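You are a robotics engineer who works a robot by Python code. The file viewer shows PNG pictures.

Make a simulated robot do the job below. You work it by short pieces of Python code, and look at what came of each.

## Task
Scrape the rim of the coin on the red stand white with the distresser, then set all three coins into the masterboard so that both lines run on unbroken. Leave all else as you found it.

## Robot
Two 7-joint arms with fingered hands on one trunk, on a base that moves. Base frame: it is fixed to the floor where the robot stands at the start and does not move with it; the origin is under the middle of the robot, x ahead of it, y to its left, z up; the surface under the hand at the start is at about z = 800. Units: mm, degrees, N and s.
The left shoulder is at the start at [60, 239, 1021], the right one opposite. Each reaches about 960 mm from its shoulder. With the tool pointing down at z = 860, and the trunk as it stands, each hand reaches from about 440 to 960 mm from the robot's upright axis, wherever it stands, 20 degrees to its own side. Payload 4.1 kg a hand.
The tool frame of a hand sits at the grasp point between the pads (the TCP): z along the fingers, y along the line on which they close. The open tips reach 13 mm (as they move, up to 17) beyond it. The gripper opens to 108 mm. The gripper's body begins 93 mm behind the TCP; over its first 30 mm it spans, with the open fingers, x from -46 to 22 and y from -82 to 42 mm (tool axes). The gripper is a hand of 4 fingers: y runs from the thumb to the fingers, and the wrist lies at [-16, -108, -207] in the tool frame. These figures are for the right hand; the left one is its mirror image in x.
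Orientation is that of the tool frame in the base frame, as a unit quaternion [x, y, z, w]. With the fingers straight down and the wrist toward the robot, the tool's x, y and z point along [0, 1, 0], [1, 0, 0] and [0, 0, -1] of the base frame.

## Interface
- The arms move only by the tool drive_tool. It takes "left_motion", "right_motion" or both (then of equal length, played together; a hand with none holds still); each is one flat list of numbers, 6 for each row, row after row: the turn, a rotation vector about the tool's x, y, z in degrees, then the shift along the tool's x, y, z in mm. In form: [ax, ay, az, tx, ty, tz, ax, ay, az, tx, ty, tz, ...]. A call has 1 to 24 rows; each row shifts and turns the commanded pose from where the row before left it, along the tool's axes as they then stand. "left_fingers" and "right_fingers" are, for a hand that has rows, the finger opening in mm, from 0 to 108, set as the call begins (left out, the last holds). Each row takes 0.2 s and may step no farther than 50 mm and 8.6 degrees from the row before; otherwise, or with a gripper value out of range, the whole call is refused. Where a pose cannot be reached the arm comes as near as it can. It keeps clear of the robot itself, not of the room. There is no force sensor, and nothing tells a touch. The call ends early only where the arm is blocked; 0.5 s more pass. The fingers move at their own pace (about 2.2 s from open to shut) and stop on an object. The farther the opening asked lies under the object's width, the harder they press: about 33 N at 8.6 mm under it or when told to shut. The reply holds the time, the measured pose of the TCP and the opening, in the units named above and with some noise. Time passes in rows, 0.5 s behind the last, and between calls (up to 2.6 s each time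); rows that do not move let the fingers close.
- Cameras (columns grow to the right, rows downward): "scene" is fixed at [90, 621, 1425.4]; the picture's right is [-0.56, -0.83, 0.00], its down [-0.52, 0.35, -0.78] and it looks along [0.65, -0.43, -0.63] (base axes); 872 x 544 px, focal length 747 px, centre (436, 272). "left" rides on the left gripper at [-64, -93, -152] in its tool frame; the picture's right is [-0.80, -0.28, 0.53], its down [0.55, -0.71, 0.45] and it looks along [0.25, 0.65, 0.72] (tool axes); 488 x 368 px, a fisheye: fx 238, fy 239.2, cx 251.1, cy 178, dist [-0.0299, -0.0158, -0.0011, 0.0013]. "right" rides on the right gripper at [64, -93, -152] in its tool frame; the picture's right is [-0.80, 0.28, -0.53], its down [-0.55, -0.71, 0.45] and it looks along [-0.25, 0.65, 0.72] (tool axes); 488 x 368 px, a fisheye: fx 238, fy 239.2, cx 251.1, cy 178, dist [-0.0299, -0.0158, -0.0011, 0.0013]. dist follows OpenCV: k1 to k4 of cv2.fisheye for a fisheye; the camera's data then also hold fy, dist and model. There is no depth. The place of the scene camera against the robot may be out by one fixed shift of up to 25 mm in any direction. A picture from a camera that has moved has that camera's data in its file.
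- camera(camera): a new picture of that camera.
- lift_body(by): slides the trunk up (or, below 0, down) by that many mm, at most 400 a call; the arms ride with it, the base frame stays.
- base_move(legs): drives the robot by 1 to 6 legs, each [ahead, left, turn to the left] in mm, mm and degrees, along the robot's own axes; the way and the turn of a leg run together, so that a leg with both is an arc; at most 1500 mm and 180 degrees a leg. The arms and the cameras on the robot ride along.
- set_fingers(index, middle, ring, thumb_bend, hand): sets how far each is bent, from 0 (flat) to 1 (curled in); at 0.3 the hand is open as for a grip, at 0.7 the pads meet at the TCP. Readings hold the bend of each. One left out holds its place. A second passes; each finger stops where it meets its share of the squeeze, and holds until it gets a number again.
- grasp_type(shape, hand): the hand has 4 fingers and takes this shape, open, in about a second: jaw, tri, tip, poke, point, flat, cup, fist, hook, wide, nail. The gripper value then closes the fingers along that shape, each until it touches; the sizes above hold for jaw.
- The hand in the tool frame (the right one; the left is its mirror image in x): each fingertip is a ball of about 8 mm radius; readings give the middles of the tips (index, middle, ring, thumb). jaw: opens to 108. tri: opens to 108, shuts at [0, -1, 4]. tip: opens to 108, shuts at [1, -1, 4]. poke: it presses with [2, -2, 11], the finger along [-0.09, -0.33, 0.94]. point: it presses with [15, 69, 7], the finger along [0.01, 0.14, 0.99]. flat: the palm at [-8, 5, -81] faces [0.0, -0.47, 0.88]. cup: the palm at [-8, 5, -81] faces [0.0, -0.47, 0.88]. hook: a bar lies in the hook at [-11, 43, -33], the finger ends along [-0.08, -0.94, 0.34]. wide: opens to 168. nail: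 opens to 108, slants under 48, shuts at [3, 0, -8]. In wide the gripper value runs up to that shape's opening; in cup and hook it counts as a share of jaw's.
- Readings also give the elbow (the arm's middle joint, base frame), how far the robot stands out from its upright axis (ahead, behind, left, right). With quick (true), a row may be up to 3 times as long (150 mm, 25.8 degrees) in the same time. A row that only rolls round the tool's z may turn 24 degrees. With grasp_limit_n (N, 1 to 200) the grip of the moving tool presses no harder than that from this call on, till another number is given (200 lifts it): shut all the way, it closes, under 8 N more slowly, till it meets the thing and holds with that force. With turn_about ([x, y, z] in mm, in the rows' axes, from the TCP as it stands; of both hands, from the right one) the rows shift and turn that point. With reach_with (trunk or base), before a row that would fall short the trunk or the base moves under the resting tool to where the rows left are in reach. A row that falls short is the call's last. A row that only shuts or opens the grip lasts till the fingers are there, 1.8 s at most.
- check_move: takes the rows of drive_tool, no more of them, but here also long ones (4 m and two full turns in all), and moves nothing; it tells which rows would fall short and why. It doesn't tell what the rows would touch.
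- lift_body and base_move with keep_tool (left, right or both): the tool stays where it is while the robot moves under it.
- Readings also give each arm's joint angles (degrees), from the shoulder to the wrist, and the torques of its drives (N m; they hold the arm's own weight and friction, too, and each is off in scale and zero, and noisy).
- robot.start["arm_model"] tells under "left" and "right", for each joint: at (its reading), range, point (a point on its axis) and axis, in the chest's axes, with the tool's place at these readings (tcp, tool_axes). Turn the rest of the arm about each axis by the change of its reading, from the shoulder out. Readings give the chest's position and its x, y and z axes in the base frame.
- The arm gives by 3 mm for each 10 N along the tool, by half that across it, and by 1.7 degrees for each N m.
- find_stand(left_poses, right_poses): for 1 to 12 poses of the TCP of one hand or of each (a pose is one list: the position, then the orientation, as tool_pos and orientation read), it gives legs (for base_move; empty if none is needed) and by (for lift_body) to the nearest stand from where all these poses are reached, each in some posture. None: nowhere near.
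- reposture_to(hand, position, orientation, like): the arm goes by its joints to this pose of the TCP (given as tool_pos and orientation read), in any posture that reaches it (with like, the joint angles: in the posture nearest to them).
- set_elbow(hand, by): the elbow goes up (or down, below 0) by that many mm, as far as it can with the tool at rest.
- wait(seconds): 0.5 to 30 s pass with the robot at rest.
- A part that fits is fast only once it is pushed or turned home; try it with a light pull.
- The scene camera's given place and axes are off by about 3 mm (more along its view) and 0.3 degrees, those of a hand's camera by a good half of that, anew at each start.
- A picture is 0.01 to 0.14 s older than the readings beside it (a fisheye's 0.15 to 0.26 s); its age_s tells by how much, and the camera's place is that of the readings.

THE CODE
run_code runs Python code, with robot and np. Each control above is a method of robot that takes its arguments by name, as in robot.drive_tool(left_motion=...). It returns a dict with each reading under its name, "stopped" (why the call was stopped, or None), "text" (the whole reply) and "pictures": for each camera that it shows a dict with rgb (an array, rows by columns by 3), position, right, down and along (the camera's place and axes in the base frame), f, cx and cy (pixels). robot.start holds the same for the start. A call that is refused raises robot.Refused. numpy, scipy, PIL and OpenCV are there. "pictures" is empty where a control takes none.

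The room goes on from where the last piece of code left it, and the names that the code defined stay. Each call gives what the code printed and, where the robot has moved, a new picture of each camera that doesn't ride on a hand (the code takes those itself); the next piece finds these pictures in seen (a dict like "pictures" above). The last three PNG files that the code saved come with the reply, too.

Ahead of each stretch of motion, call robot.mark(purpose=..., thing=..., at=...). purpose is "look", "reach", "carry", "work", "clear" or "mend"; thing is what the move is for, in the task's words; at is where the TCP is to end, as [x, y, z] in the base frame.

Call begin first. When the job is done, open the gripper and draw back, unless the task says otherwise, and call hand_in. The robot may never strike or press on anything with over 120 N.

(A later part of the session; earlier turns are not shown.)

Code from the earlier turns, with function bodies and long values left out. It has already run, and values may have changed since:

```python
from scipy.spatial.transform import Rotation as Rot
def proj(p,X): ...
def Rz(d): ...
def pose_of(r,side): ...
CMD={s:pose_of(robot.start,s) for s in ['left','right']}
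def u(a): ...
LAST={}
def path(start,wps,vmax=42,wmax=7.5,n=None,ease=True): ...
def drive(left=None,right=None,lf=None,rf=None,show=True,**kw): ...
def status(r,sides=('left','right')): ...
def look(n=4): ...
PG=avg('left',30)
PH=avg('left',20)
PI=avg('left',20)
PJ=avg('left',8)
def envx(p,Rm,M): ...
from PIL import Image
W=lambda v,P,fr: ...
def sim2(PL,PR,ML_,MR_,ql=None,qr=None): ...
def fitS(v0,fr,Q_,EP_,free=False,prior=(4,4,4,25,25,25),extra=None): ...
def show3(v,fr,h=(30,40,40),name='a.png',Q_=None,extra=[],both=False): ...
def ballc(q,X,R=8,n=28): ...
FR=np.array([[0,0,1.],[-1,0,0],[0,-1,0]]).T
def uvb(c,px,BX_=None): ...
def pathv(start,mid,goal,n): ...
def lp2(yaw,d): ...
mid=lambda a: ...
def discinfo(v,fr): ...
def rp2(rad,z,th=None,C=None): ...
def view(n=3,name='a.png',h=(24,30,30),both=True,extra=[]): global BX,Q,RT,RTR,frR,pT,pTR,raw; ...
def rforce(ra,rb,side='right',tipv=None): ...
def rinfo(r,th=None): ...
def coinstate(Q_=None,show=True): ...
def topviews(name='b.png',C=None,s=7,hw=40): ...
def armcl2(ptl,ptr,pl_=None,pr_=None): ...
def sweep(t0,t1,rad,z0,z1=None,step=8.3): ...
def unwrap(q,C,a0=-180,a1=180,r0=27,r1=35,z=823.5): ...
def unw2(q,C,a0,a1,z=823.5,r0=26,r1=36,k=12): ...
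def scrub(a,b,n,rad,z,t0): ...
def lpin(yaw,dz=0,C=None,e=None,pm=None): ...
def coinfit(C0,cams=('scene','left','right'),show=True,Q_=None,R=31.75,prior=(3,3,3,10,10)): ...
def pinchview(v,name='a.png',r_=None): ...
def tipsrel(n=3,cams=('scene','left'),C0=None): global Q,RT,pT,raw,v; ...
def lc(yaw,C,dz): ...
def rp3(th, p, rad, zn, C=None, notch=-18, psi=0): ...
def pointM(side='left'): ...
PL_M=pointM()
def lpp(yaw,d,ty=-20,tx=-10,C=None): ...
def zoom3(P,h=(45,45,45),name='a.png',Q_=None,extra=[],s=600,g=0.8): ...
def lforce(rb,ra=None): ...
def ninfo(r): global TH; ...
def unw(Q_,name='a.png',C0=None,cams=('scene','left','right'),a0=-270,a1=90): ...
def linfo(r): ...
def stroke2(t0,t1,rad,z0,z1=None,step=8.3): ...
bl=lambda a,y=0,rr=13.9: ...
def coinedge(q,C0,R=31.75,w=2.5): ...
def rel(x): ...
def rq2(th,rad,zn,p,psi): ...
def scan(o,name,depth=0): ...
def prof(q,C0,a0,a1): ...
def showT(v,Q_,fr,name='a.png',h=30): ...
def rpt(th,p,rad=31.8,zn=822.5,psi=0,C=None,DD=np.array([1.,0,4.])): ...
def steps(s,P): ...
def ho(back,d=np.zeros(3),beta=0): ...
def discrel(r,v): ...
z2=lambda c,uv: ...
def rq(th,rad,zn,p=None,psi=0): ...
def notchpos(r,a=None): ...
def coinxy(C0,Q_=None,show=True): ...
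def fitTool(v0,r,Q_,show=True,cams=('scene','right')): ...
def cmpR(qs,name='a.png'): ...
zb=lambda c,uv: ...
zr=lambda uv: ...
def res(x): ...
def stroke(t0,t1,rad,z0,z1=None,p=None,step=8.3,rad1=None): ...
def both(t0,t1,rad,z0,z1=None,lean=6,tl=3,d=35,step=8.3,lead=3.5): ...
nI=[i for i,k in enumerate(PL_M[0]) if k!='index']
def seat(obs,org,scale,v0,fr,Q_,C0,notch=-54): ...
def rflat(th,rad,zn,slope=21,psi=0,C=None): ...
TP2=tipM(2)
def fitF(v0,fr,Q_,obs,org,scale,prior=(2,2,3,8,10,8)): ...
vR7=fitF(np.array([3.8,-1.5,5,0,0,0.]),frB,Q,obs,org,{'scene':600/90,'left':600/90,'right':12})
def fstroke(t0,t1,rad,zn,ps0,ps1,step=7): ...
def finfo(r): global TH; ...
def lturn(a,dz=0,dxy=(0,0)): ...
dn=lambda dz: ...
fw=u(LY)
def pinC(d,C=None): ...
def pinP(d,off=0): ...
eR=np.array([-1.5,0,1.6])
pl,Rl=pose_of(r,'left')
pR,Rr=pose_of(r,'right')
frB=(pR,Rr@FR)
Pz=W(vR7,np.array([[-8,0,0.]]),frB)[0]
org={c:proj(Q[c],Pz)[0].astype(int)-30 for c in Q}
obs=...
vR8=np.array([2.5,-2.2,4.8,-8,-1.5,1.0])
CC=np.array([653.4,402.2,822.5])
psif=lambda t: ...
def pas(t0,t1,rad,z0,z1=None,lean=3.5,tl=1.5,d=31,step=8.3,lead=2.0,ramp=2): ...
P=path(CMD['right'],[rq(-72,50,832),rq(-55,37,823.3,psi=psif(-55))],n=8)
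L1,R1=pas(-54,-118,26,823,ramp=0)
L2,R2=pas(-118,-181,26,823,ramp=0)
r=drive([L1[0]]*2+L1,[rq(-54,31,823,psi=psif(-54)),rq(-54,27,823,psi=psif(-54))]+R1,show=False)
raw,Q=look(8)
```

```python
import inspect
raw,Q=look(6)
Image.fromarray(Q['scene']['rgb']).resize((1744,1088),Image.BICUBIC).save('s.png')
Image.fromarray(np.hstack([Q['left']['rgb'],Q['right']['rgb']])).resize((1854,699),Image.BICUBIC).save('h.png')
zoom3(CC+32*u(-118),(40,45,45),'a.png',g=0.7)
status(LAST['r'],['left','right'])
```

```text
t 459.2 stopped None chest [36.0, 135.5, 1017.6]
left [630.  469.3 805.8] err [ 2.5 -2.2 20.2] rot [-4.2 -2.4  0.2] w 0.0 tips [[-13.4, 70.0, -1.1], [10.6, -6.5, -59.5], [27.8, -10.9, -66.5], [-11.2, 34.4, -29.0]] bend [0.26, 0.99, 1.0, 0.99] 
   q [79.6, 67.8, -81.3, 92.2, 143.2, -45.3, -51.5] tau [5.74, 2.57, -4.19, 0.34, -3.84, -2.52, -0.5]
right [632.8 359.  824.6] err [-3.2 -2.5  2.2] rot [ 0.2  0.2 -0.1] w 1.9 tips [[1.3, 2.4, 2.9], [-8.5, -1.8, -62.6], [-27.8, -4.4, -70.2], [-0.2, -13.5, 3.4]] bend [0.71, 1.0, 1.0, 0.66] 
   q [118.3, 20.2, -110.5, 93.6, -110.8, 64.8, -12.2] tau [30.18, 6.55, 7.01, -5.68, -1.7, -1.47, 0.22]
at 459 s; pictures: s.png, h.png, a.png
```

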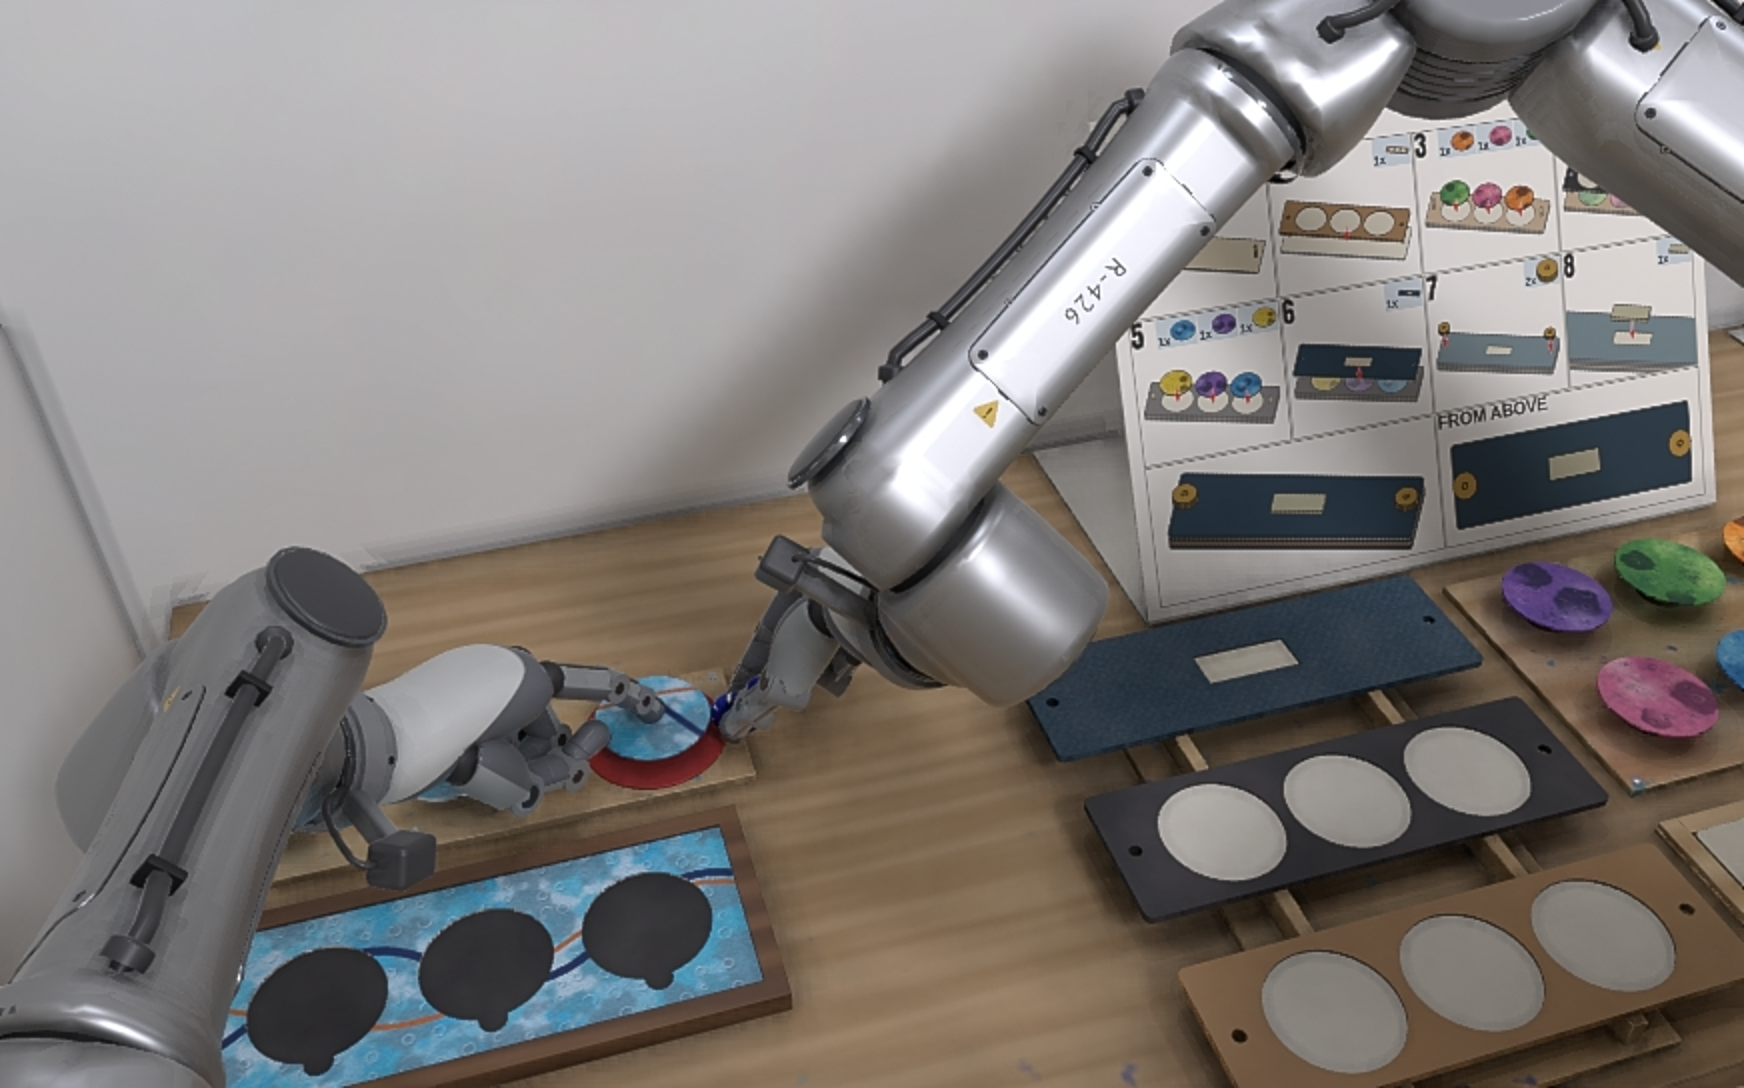

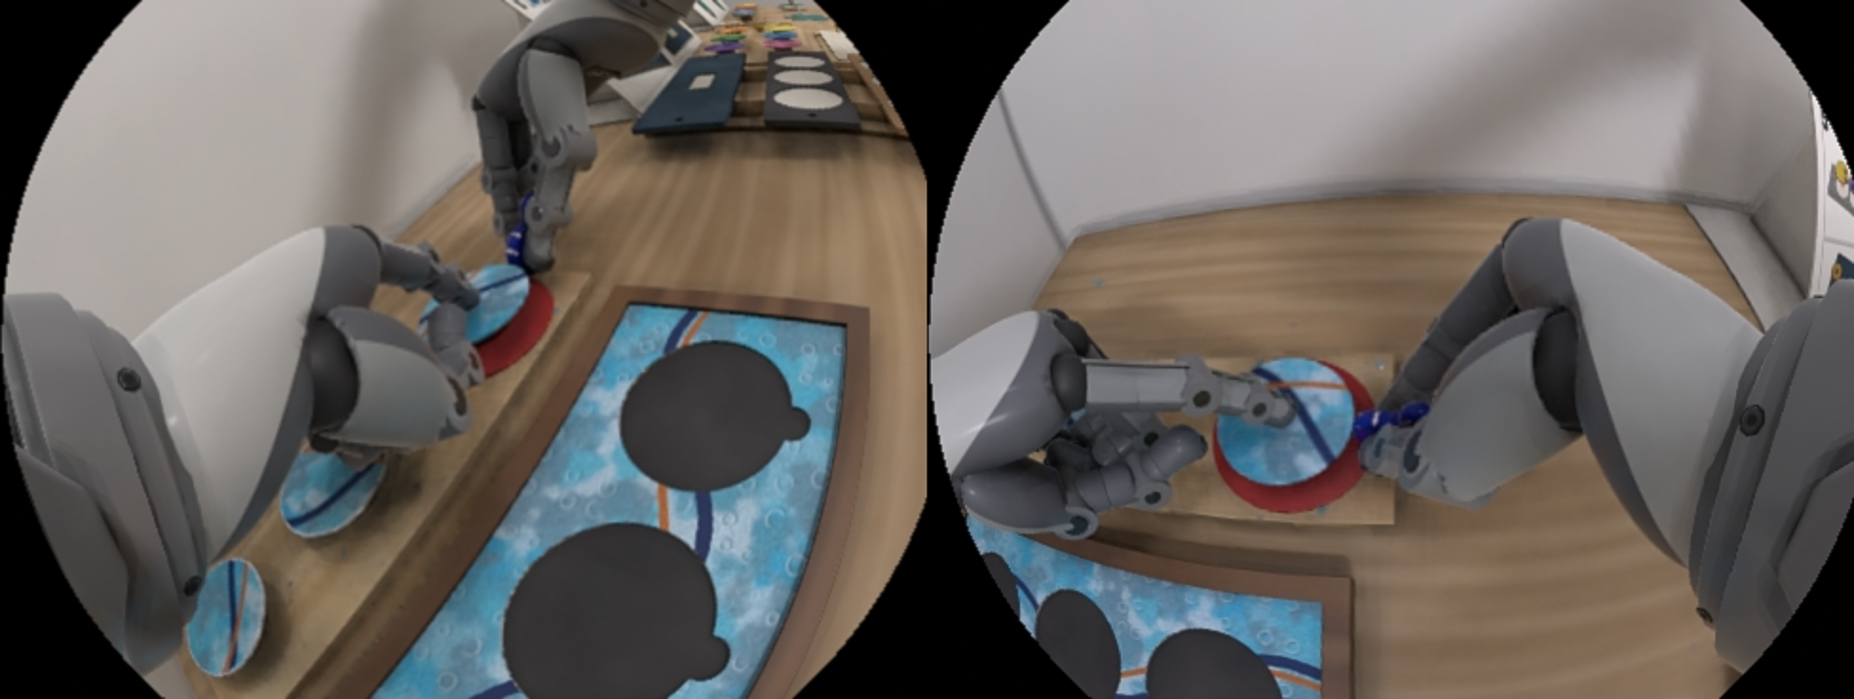

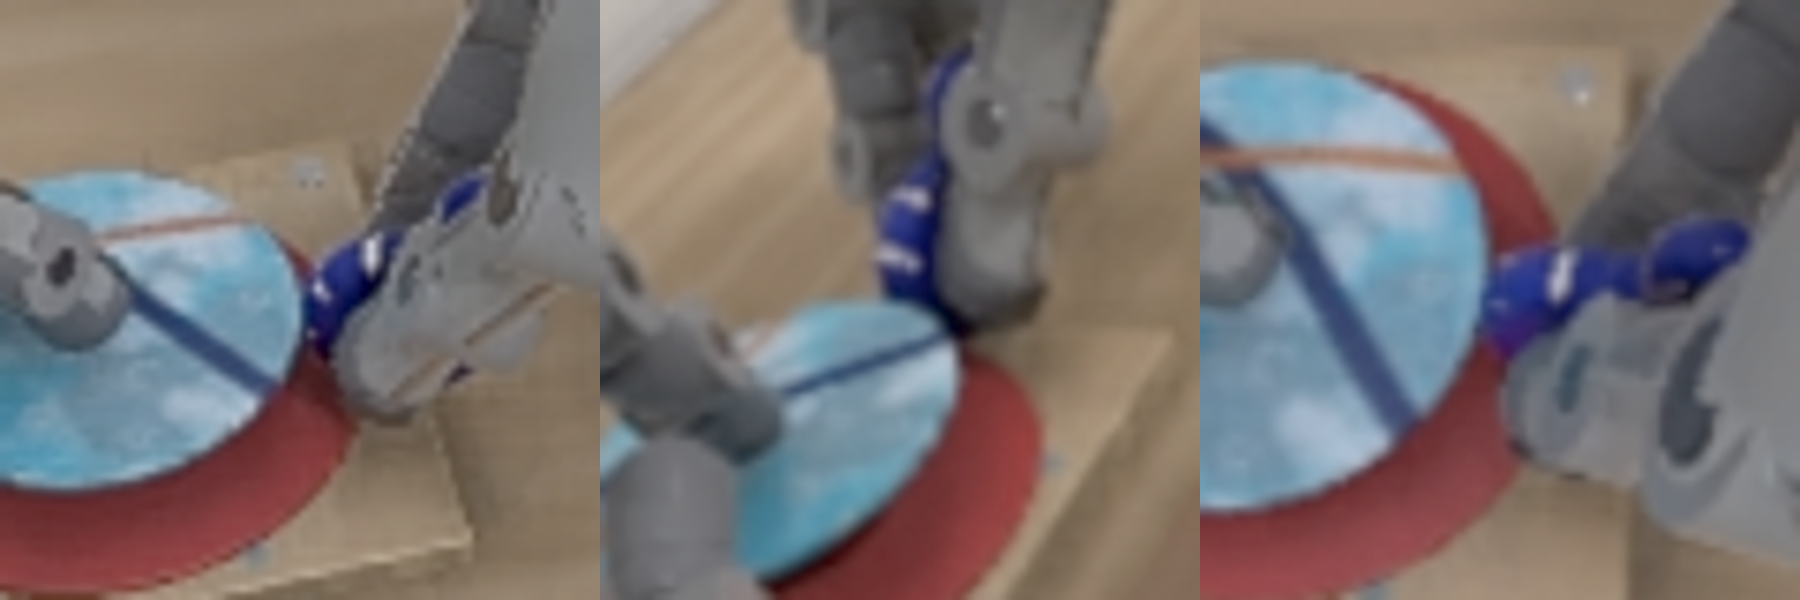

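```python
def ispic(x): return isinstance(x,dict) and 'rgb' in x
out=[]
for k,v in list(globals().items()):
    if ispic(v): out.append((k,np.round(v['position']).tolist()))
    elif isinstance(v,dict) and len(v) and all(ispic(x) for x in v.values()): out.append((k,{c:np.round(x['position']).tolist() for c,x in v.items() if c!='scene'}))
    elif isinstance(v,(list,tuple)) and len(v) and any(ispic(x) or (isinstance(x,dict) and any(ispic(y) for y in x.values())) for x in v): out.append((k,'list',len(v)))
for o in out: print(o)
import os; print(sorted(os.listdir('.')))
```

```text
('seen', {})
('P0', {'left': [292.0, 490.0, 1097.0], 'right': [460.0, 170.0, 1091.0]})
('S', [90.0, 621.0, 1425.0])
('L', [292.0, 490.0, 1097.0])
('o', [99.0, 627.0, 1414.0])
('sc', [90.0, 621.0, 1425.0])
('Sc', [101.0, 629.0, 1416.0])
('Lc', [292.0, 490.0, 1097.0])
('Rc', [460.0, 170.0, 1091.0])
('qR0', [476.0, 338.0, 951.0])
('S1', [100.0, 626.0, 1413.0])
('pn', [541.0, 436.0, 1017.0])
('s0', [90.0, 621.0, 1425.0])
('s1', [90.0, 621.0, 1425.0])
('pic', [90.0, 621.0, 1425.0])
('Q', {'left': [530.0, 562.0, 941.0], 'right': [544.0, 380.0, 990.0]})
('raw', {'left': [531.0, 560.0, 939.0], 'right': [546.0, 379.0, 991.0]})
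('SB', [90.0, 621.0, 1425.0])
('S2', [90.0, 621.0, 1425.0])
('S0c', [99.0, 627.0, 1414.0])
('SBc', [99.0, 627.0, 1414.0])
('S2c', [99.0, 627.0, 1414.0])
('qL', [540.0, 460.0, 979.0])
('qR', [378.0, 228.0, 1115.0])
('Sx', [99.0, 627.0, 1414.0])
('st', {'right': [460.0, 170.0, 1091.0], 'left': [292.0, 490.0, 1097.0]})
('PG', [582.0, 600.0, 852.0])
('qG', [581.0, 602.0, 853.0])
('PH', [481.0, 523.0, 850.0])
('qH', [479.0, 524.0, 850.0])
('PI', [629.0, 609.0, 848.0])
('qI', [629.0, 611.0, 849.0])
('PJ', [483.0, 523.0, 840.0])
('qS', [99.0, 627.0, 1414.0])
('Q0s', {'left': [547.0, 440.0, 991.0], 'right': [542.0, 362.0, 988.0]})
('Q2', {'left': [629.0, 512.0, 990.0], 'right': [570.0, 322.0, 987.0]})
('Q3', {'left': [629.0, 512.0, 989.0], 'right': [575.0, 319.0, 987.0]})
('Qx', {'left': [629.0, 512.0, 989.0], 'right': [575.0, 319.0, 987.0]})
('Qc', {'left': [462.0, 409.0, 1006.0], 'right': [473.0, 325.0, 1160.0]})
('S0', [99.0, 627.0, 1414.0])
('oo', [99.0, 627.0, 1414.0])
('Qa', {'left': [460.0, 409.0, 1005.0], 'right': [631.0, 314.0, 1069.0]})
('QR0', [629.0, 278.0, 1103.0])
('qa', [629.0, 278.0, 1103.0])
['.link', '.mark', '.new', '.shown', 'a.png', 'b.png', 'c.png', 'h.png', 'h1.png', 'h2.png', 'l.png', 'left.png', 'now.json', 'pics', 'printed.txt', 'r.png', 'right.png', 's.png', 'scene.png', 'x.png']
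at 459 s; pictures: none, as the robot has not moved
```

```python
ims=[np.array(Image.fromarray(p['rgb']).resize((927,699),Image.BICUBIC)) for p in (PG,PH,PI,PJ)]
Image.fromarray(np.vstack([np.hstack(ims[:2]),np.hstack(ims[2:])])).save('a.png')
```

```text
at 459 s; pictures: a.png
```

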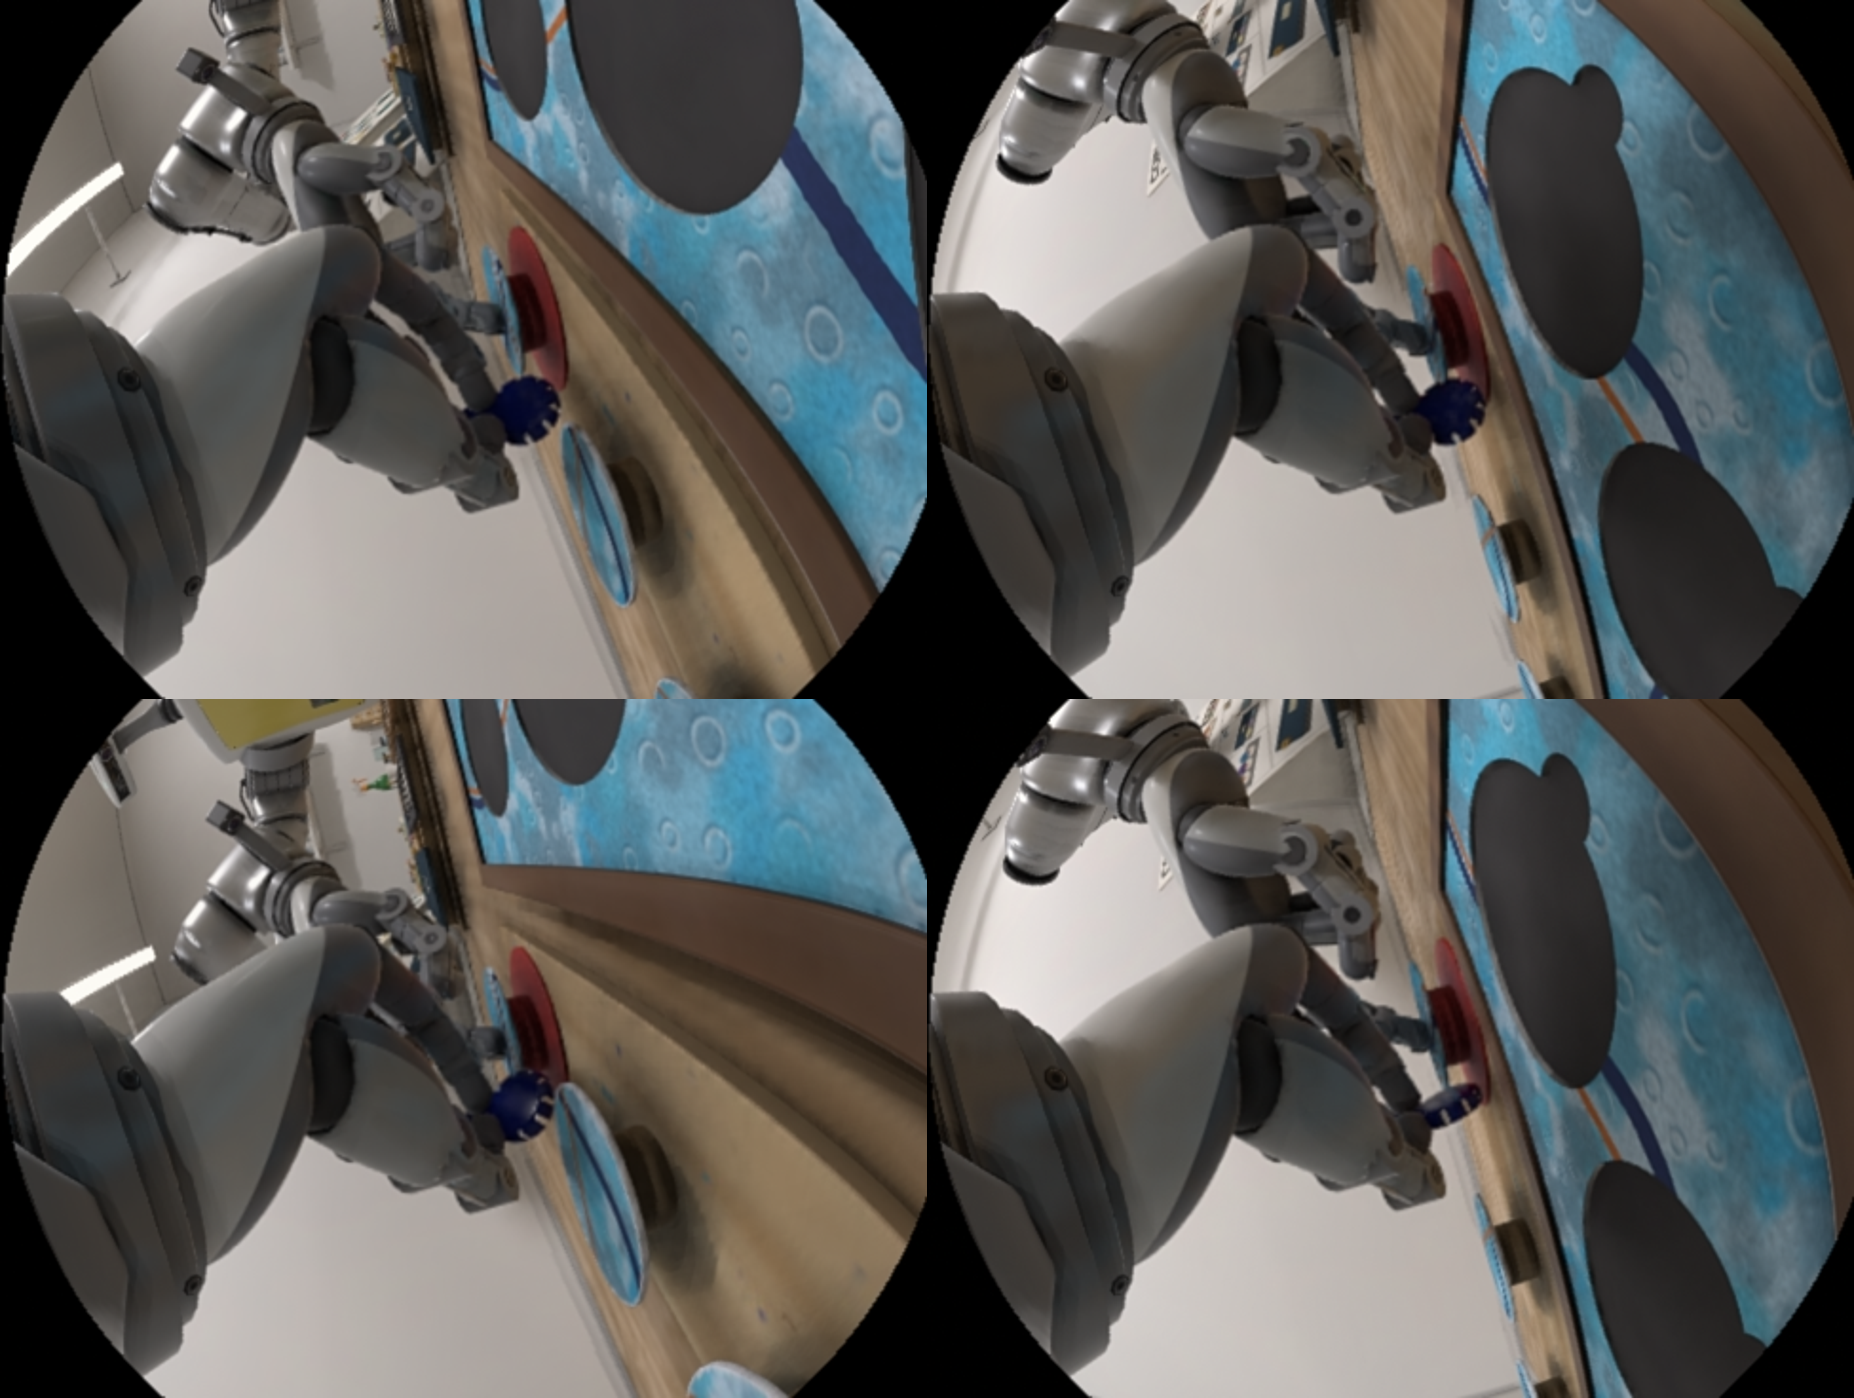

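```python
def cz(p,c,h,s=600,g=0.55):
    a=np.array(Image.fromarray(p['rgb']).crop((c[0]-h,c[1]-h,c[0]+h,c[1]+h)).resize((s,s),Image.LANCZOS)); return (255*(a/255.)**g).astype(np.uint8)
r1=np.hstack([cz(PG,(277,208),34),cz(PH,(277,208),34),cz(PI,(274,208),34)])
r2=np.hstack([cz(PJ,(275,208),34),cz(PI,(318,262),66,g=0.8),cz(PG,(315,270),56,g=0.8)])
Image.fromarray(np.vstack([r1,r2])).save('a.png')
```

```text
at 459 s; pictures: a.png
```

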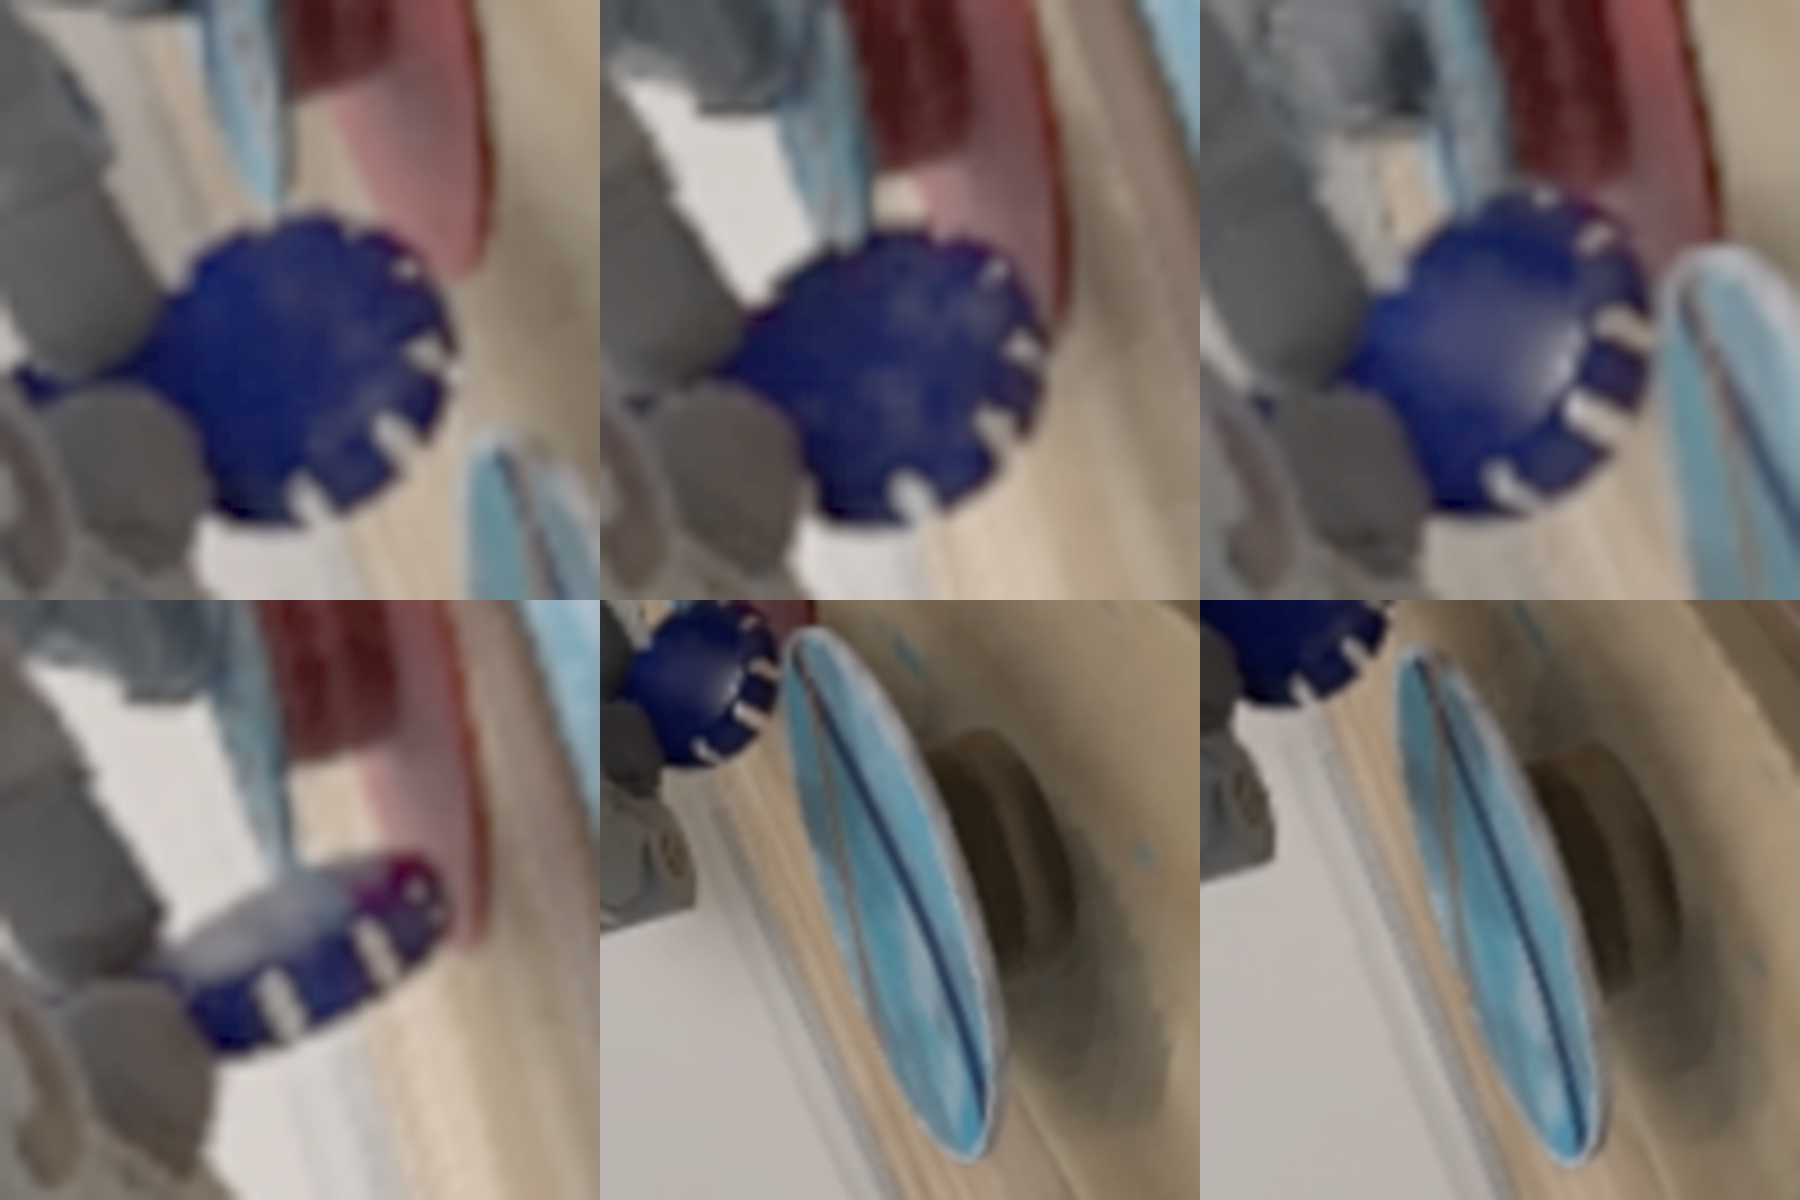

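```python
def cb(p,box,sc,g=0.8,rot=0):
    im=Image.fromarray(p['rgb']).crop(box); im=im.resize((im.width*sc,im.height*sc),Image.LANCZOS)
    if rot: im=im.rotate(rot,expand=True,resample=Image.BICUBIC)
    a=np.array(im).astype(float); a=(a-a.min())/(a.max()-a.min()); return (255*a**g).astype(np.uint8)
a=cb(PI,(285,195,355,330),13,rot=90); print(a.shape)
b=cb(PI,(350,335,420,368),13); 
Image.fromarray(a).save('a.png')
c=cb(Q['left'],(90,225,215,362),9); Image.fromarray(c).save('b.png')
```

```text
(910, 1755, 3)
at 459 s; pictures: a.png, b.png
```

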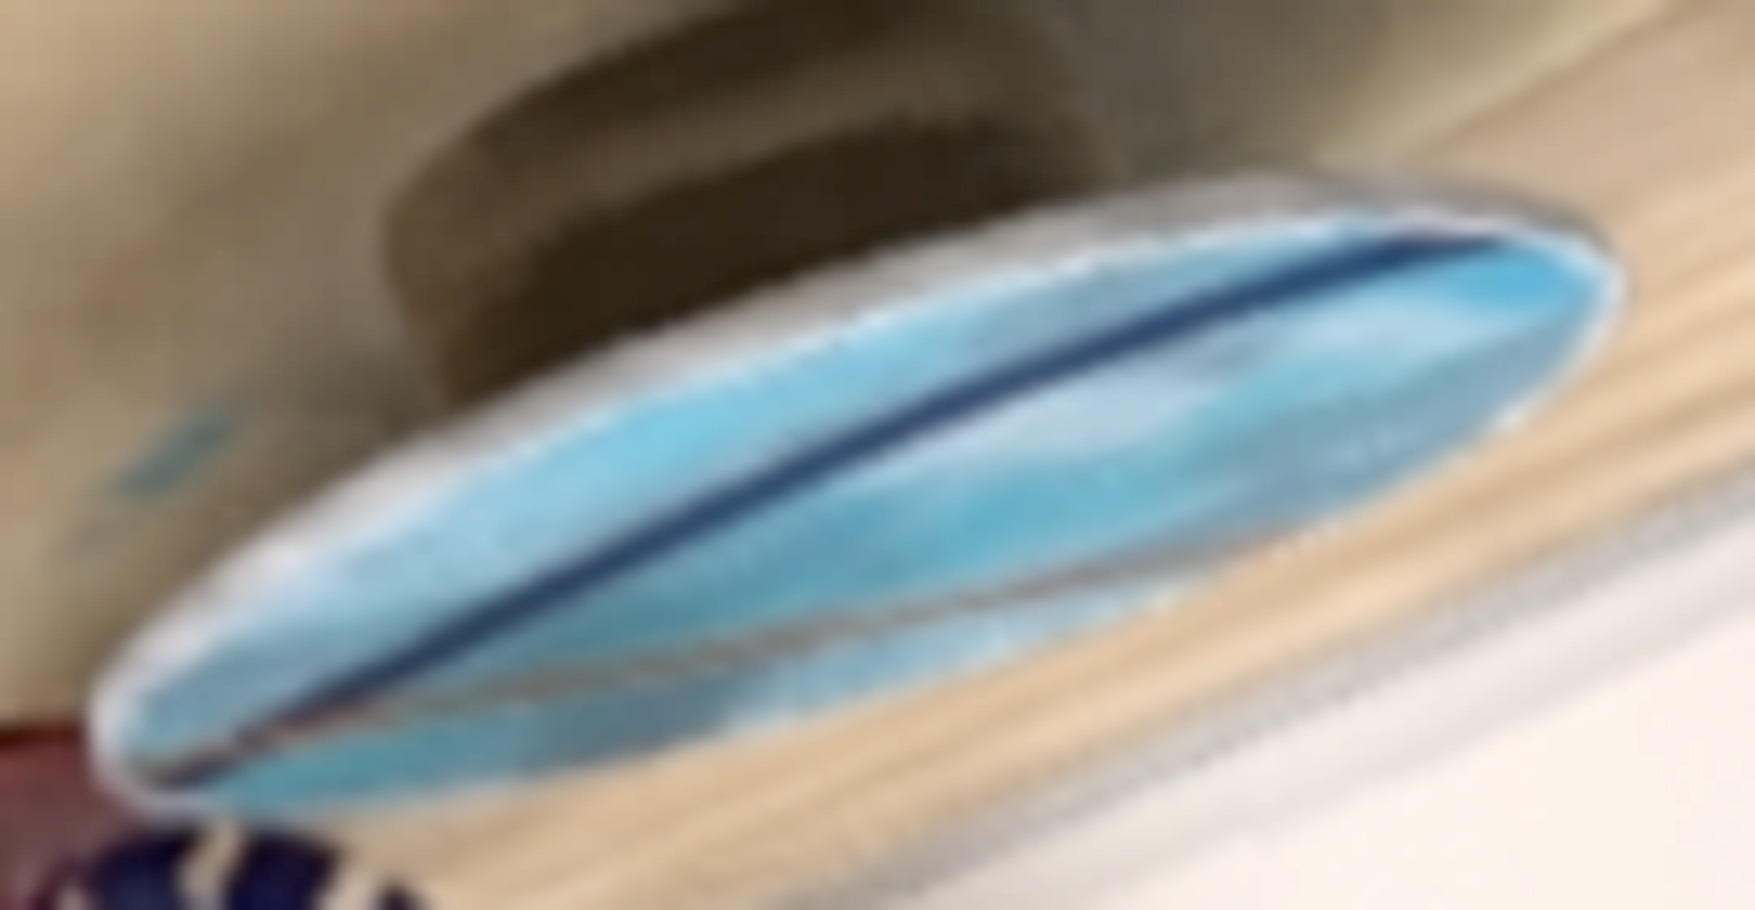

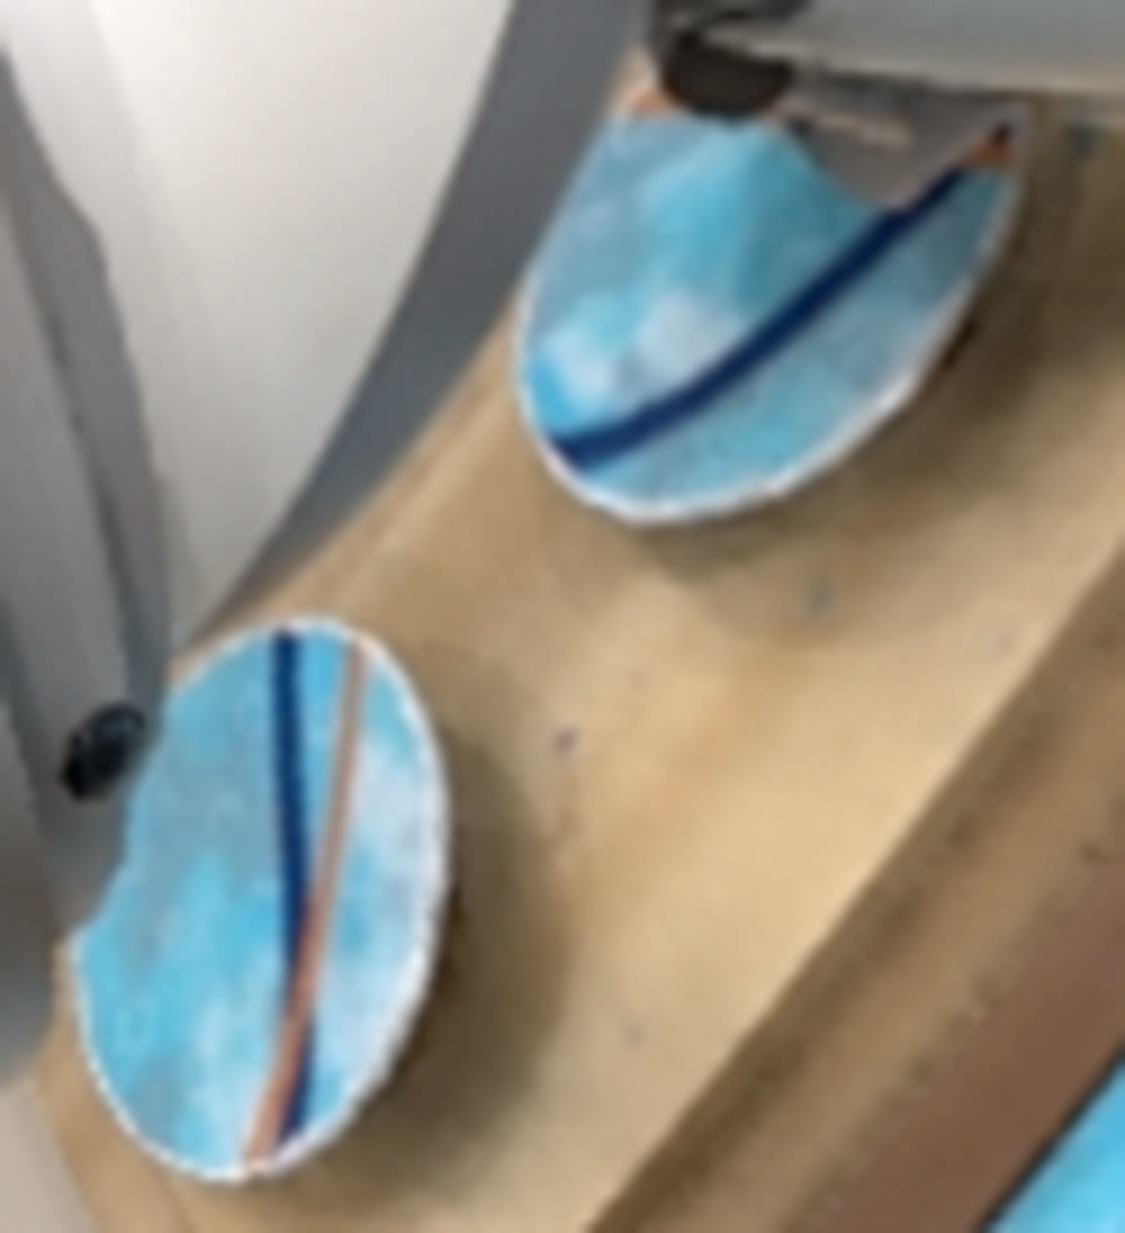

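```python
robot.mark(purpose='work',thing='rim of the coin on the red stand',at=rq(-181,26,823,psi=psif(-181))[0].round().tolist())
def rinfo(r,th):
    p,Rm=pose_of(r,'right'); e=p-CMD['right'][0]-eR
    print('th',th,'rad err %.1f tan %.1f z %.1f'%(e@u(th),e@u(th+90),e[2]))
L2,R2=pas(-118,-181,26,823,ramp=0)
r=drive(L2,R2); rinfo(r,-181)
raw,Q=look(3); print(coinxy(CC)); 
showT(vR8,Q,pose_of(r,'right'),'a.png')
```

```text
t 461.3 stopped None chest [36.7, 136.7, 1018.9]
left [629.3 469.7 806.1] err [ 5.  -4.1 20.5] rot [-4.1 -2.3  0.9] w 0.0 tips [[-15.0, 70.8, -1.9], [10.6, -6.5, -59.5], [27.8, -10.9, -66.5], [-11.2, 34.4, -29.0]] bend [0.25, 0.99, 1.0, 0.99] 
   q [79.8, 68.3, -81.7, 92.9, 142.9, -44.6, -50.7] tau [4.5, 3.88, -5.19, 1.89, -3.74, -4.24, -0.7]
right [605.9 396.3 824.4] err [-5.6 -0.   2. ] rot [0.2 0.4 0.2] w 2.1 tips [[1.3, 2.4, 2.9], [-8.5, -1.8, -62.6], [-27.8, -4.4, -70.2], [-0.2, -13.5, 3.4]] bend [0.71, 1.0, 1.0, 0.66] 
   q [115.1, -2.3, -107.2, 56.4, -85.3, 97.3, 3.3] tau [29.69, 12.1, 2.72, -6.15, -1.56, -0.31, 0.29]
th -181 rad err 4.1 tan 0.1 z 0.4
scene fail
left [656.5 404.4] {'navy': [-145.5, -60.4, -38.5, 71.5, 102.1], 'orange': [-68.6, 39.7]}
right [654.5 403.1] {'navy': [-148.9, 94.3], 'orange': [-75.1]}
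[655.5 403.7 822.5]
at 461 s; pictures: scene, a.png
```

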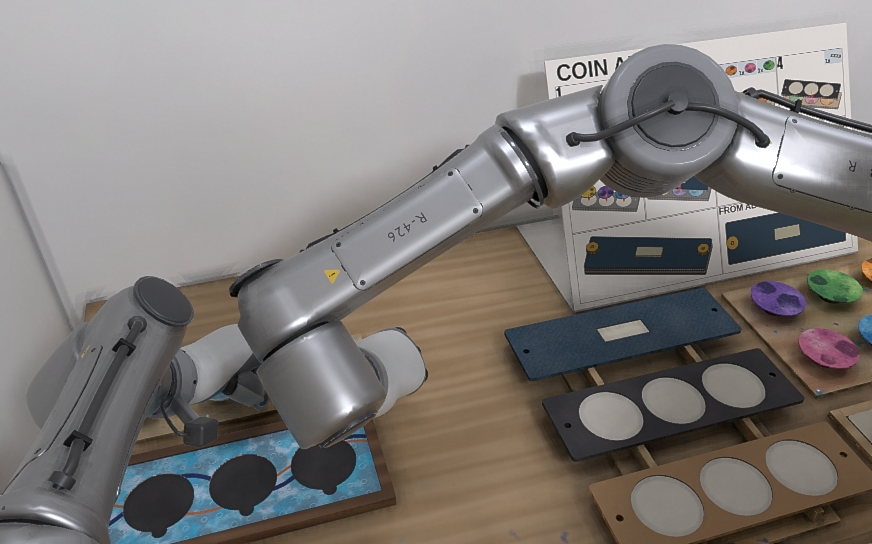

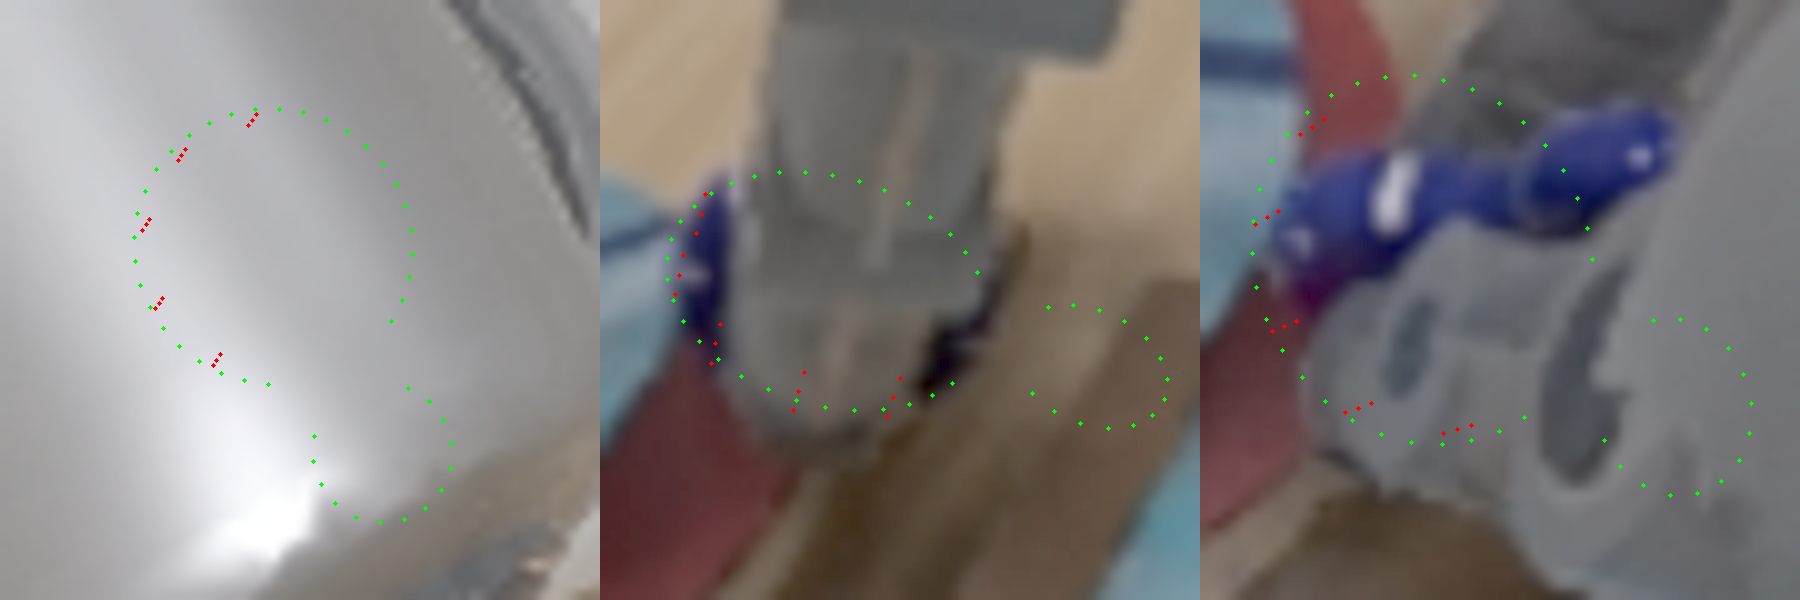

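```python
p,Rm=pose_of(r,'right'); frR=(p,Rm@FR)
showT(vR8,Q,frR,'a.png')
Image.fromarray(np.hstack([Q['left']['rgb'],Q['right']['rgb']])).resize((1854,699),Image.BICUBIC).save('h.png')
zoom3(CC,(60,55,55),'b.png')
print(W(vR8,np.array([bl(a,0,15) for a in (-18,-54,-90)]),frR).round(1))
```

```text
[[620.1 404.  814.6]
 [623.3 404.7 823.3]
 [620.9 404.1 832.2]]
at 461 s; pictures: a.png, h.png, b.png
```

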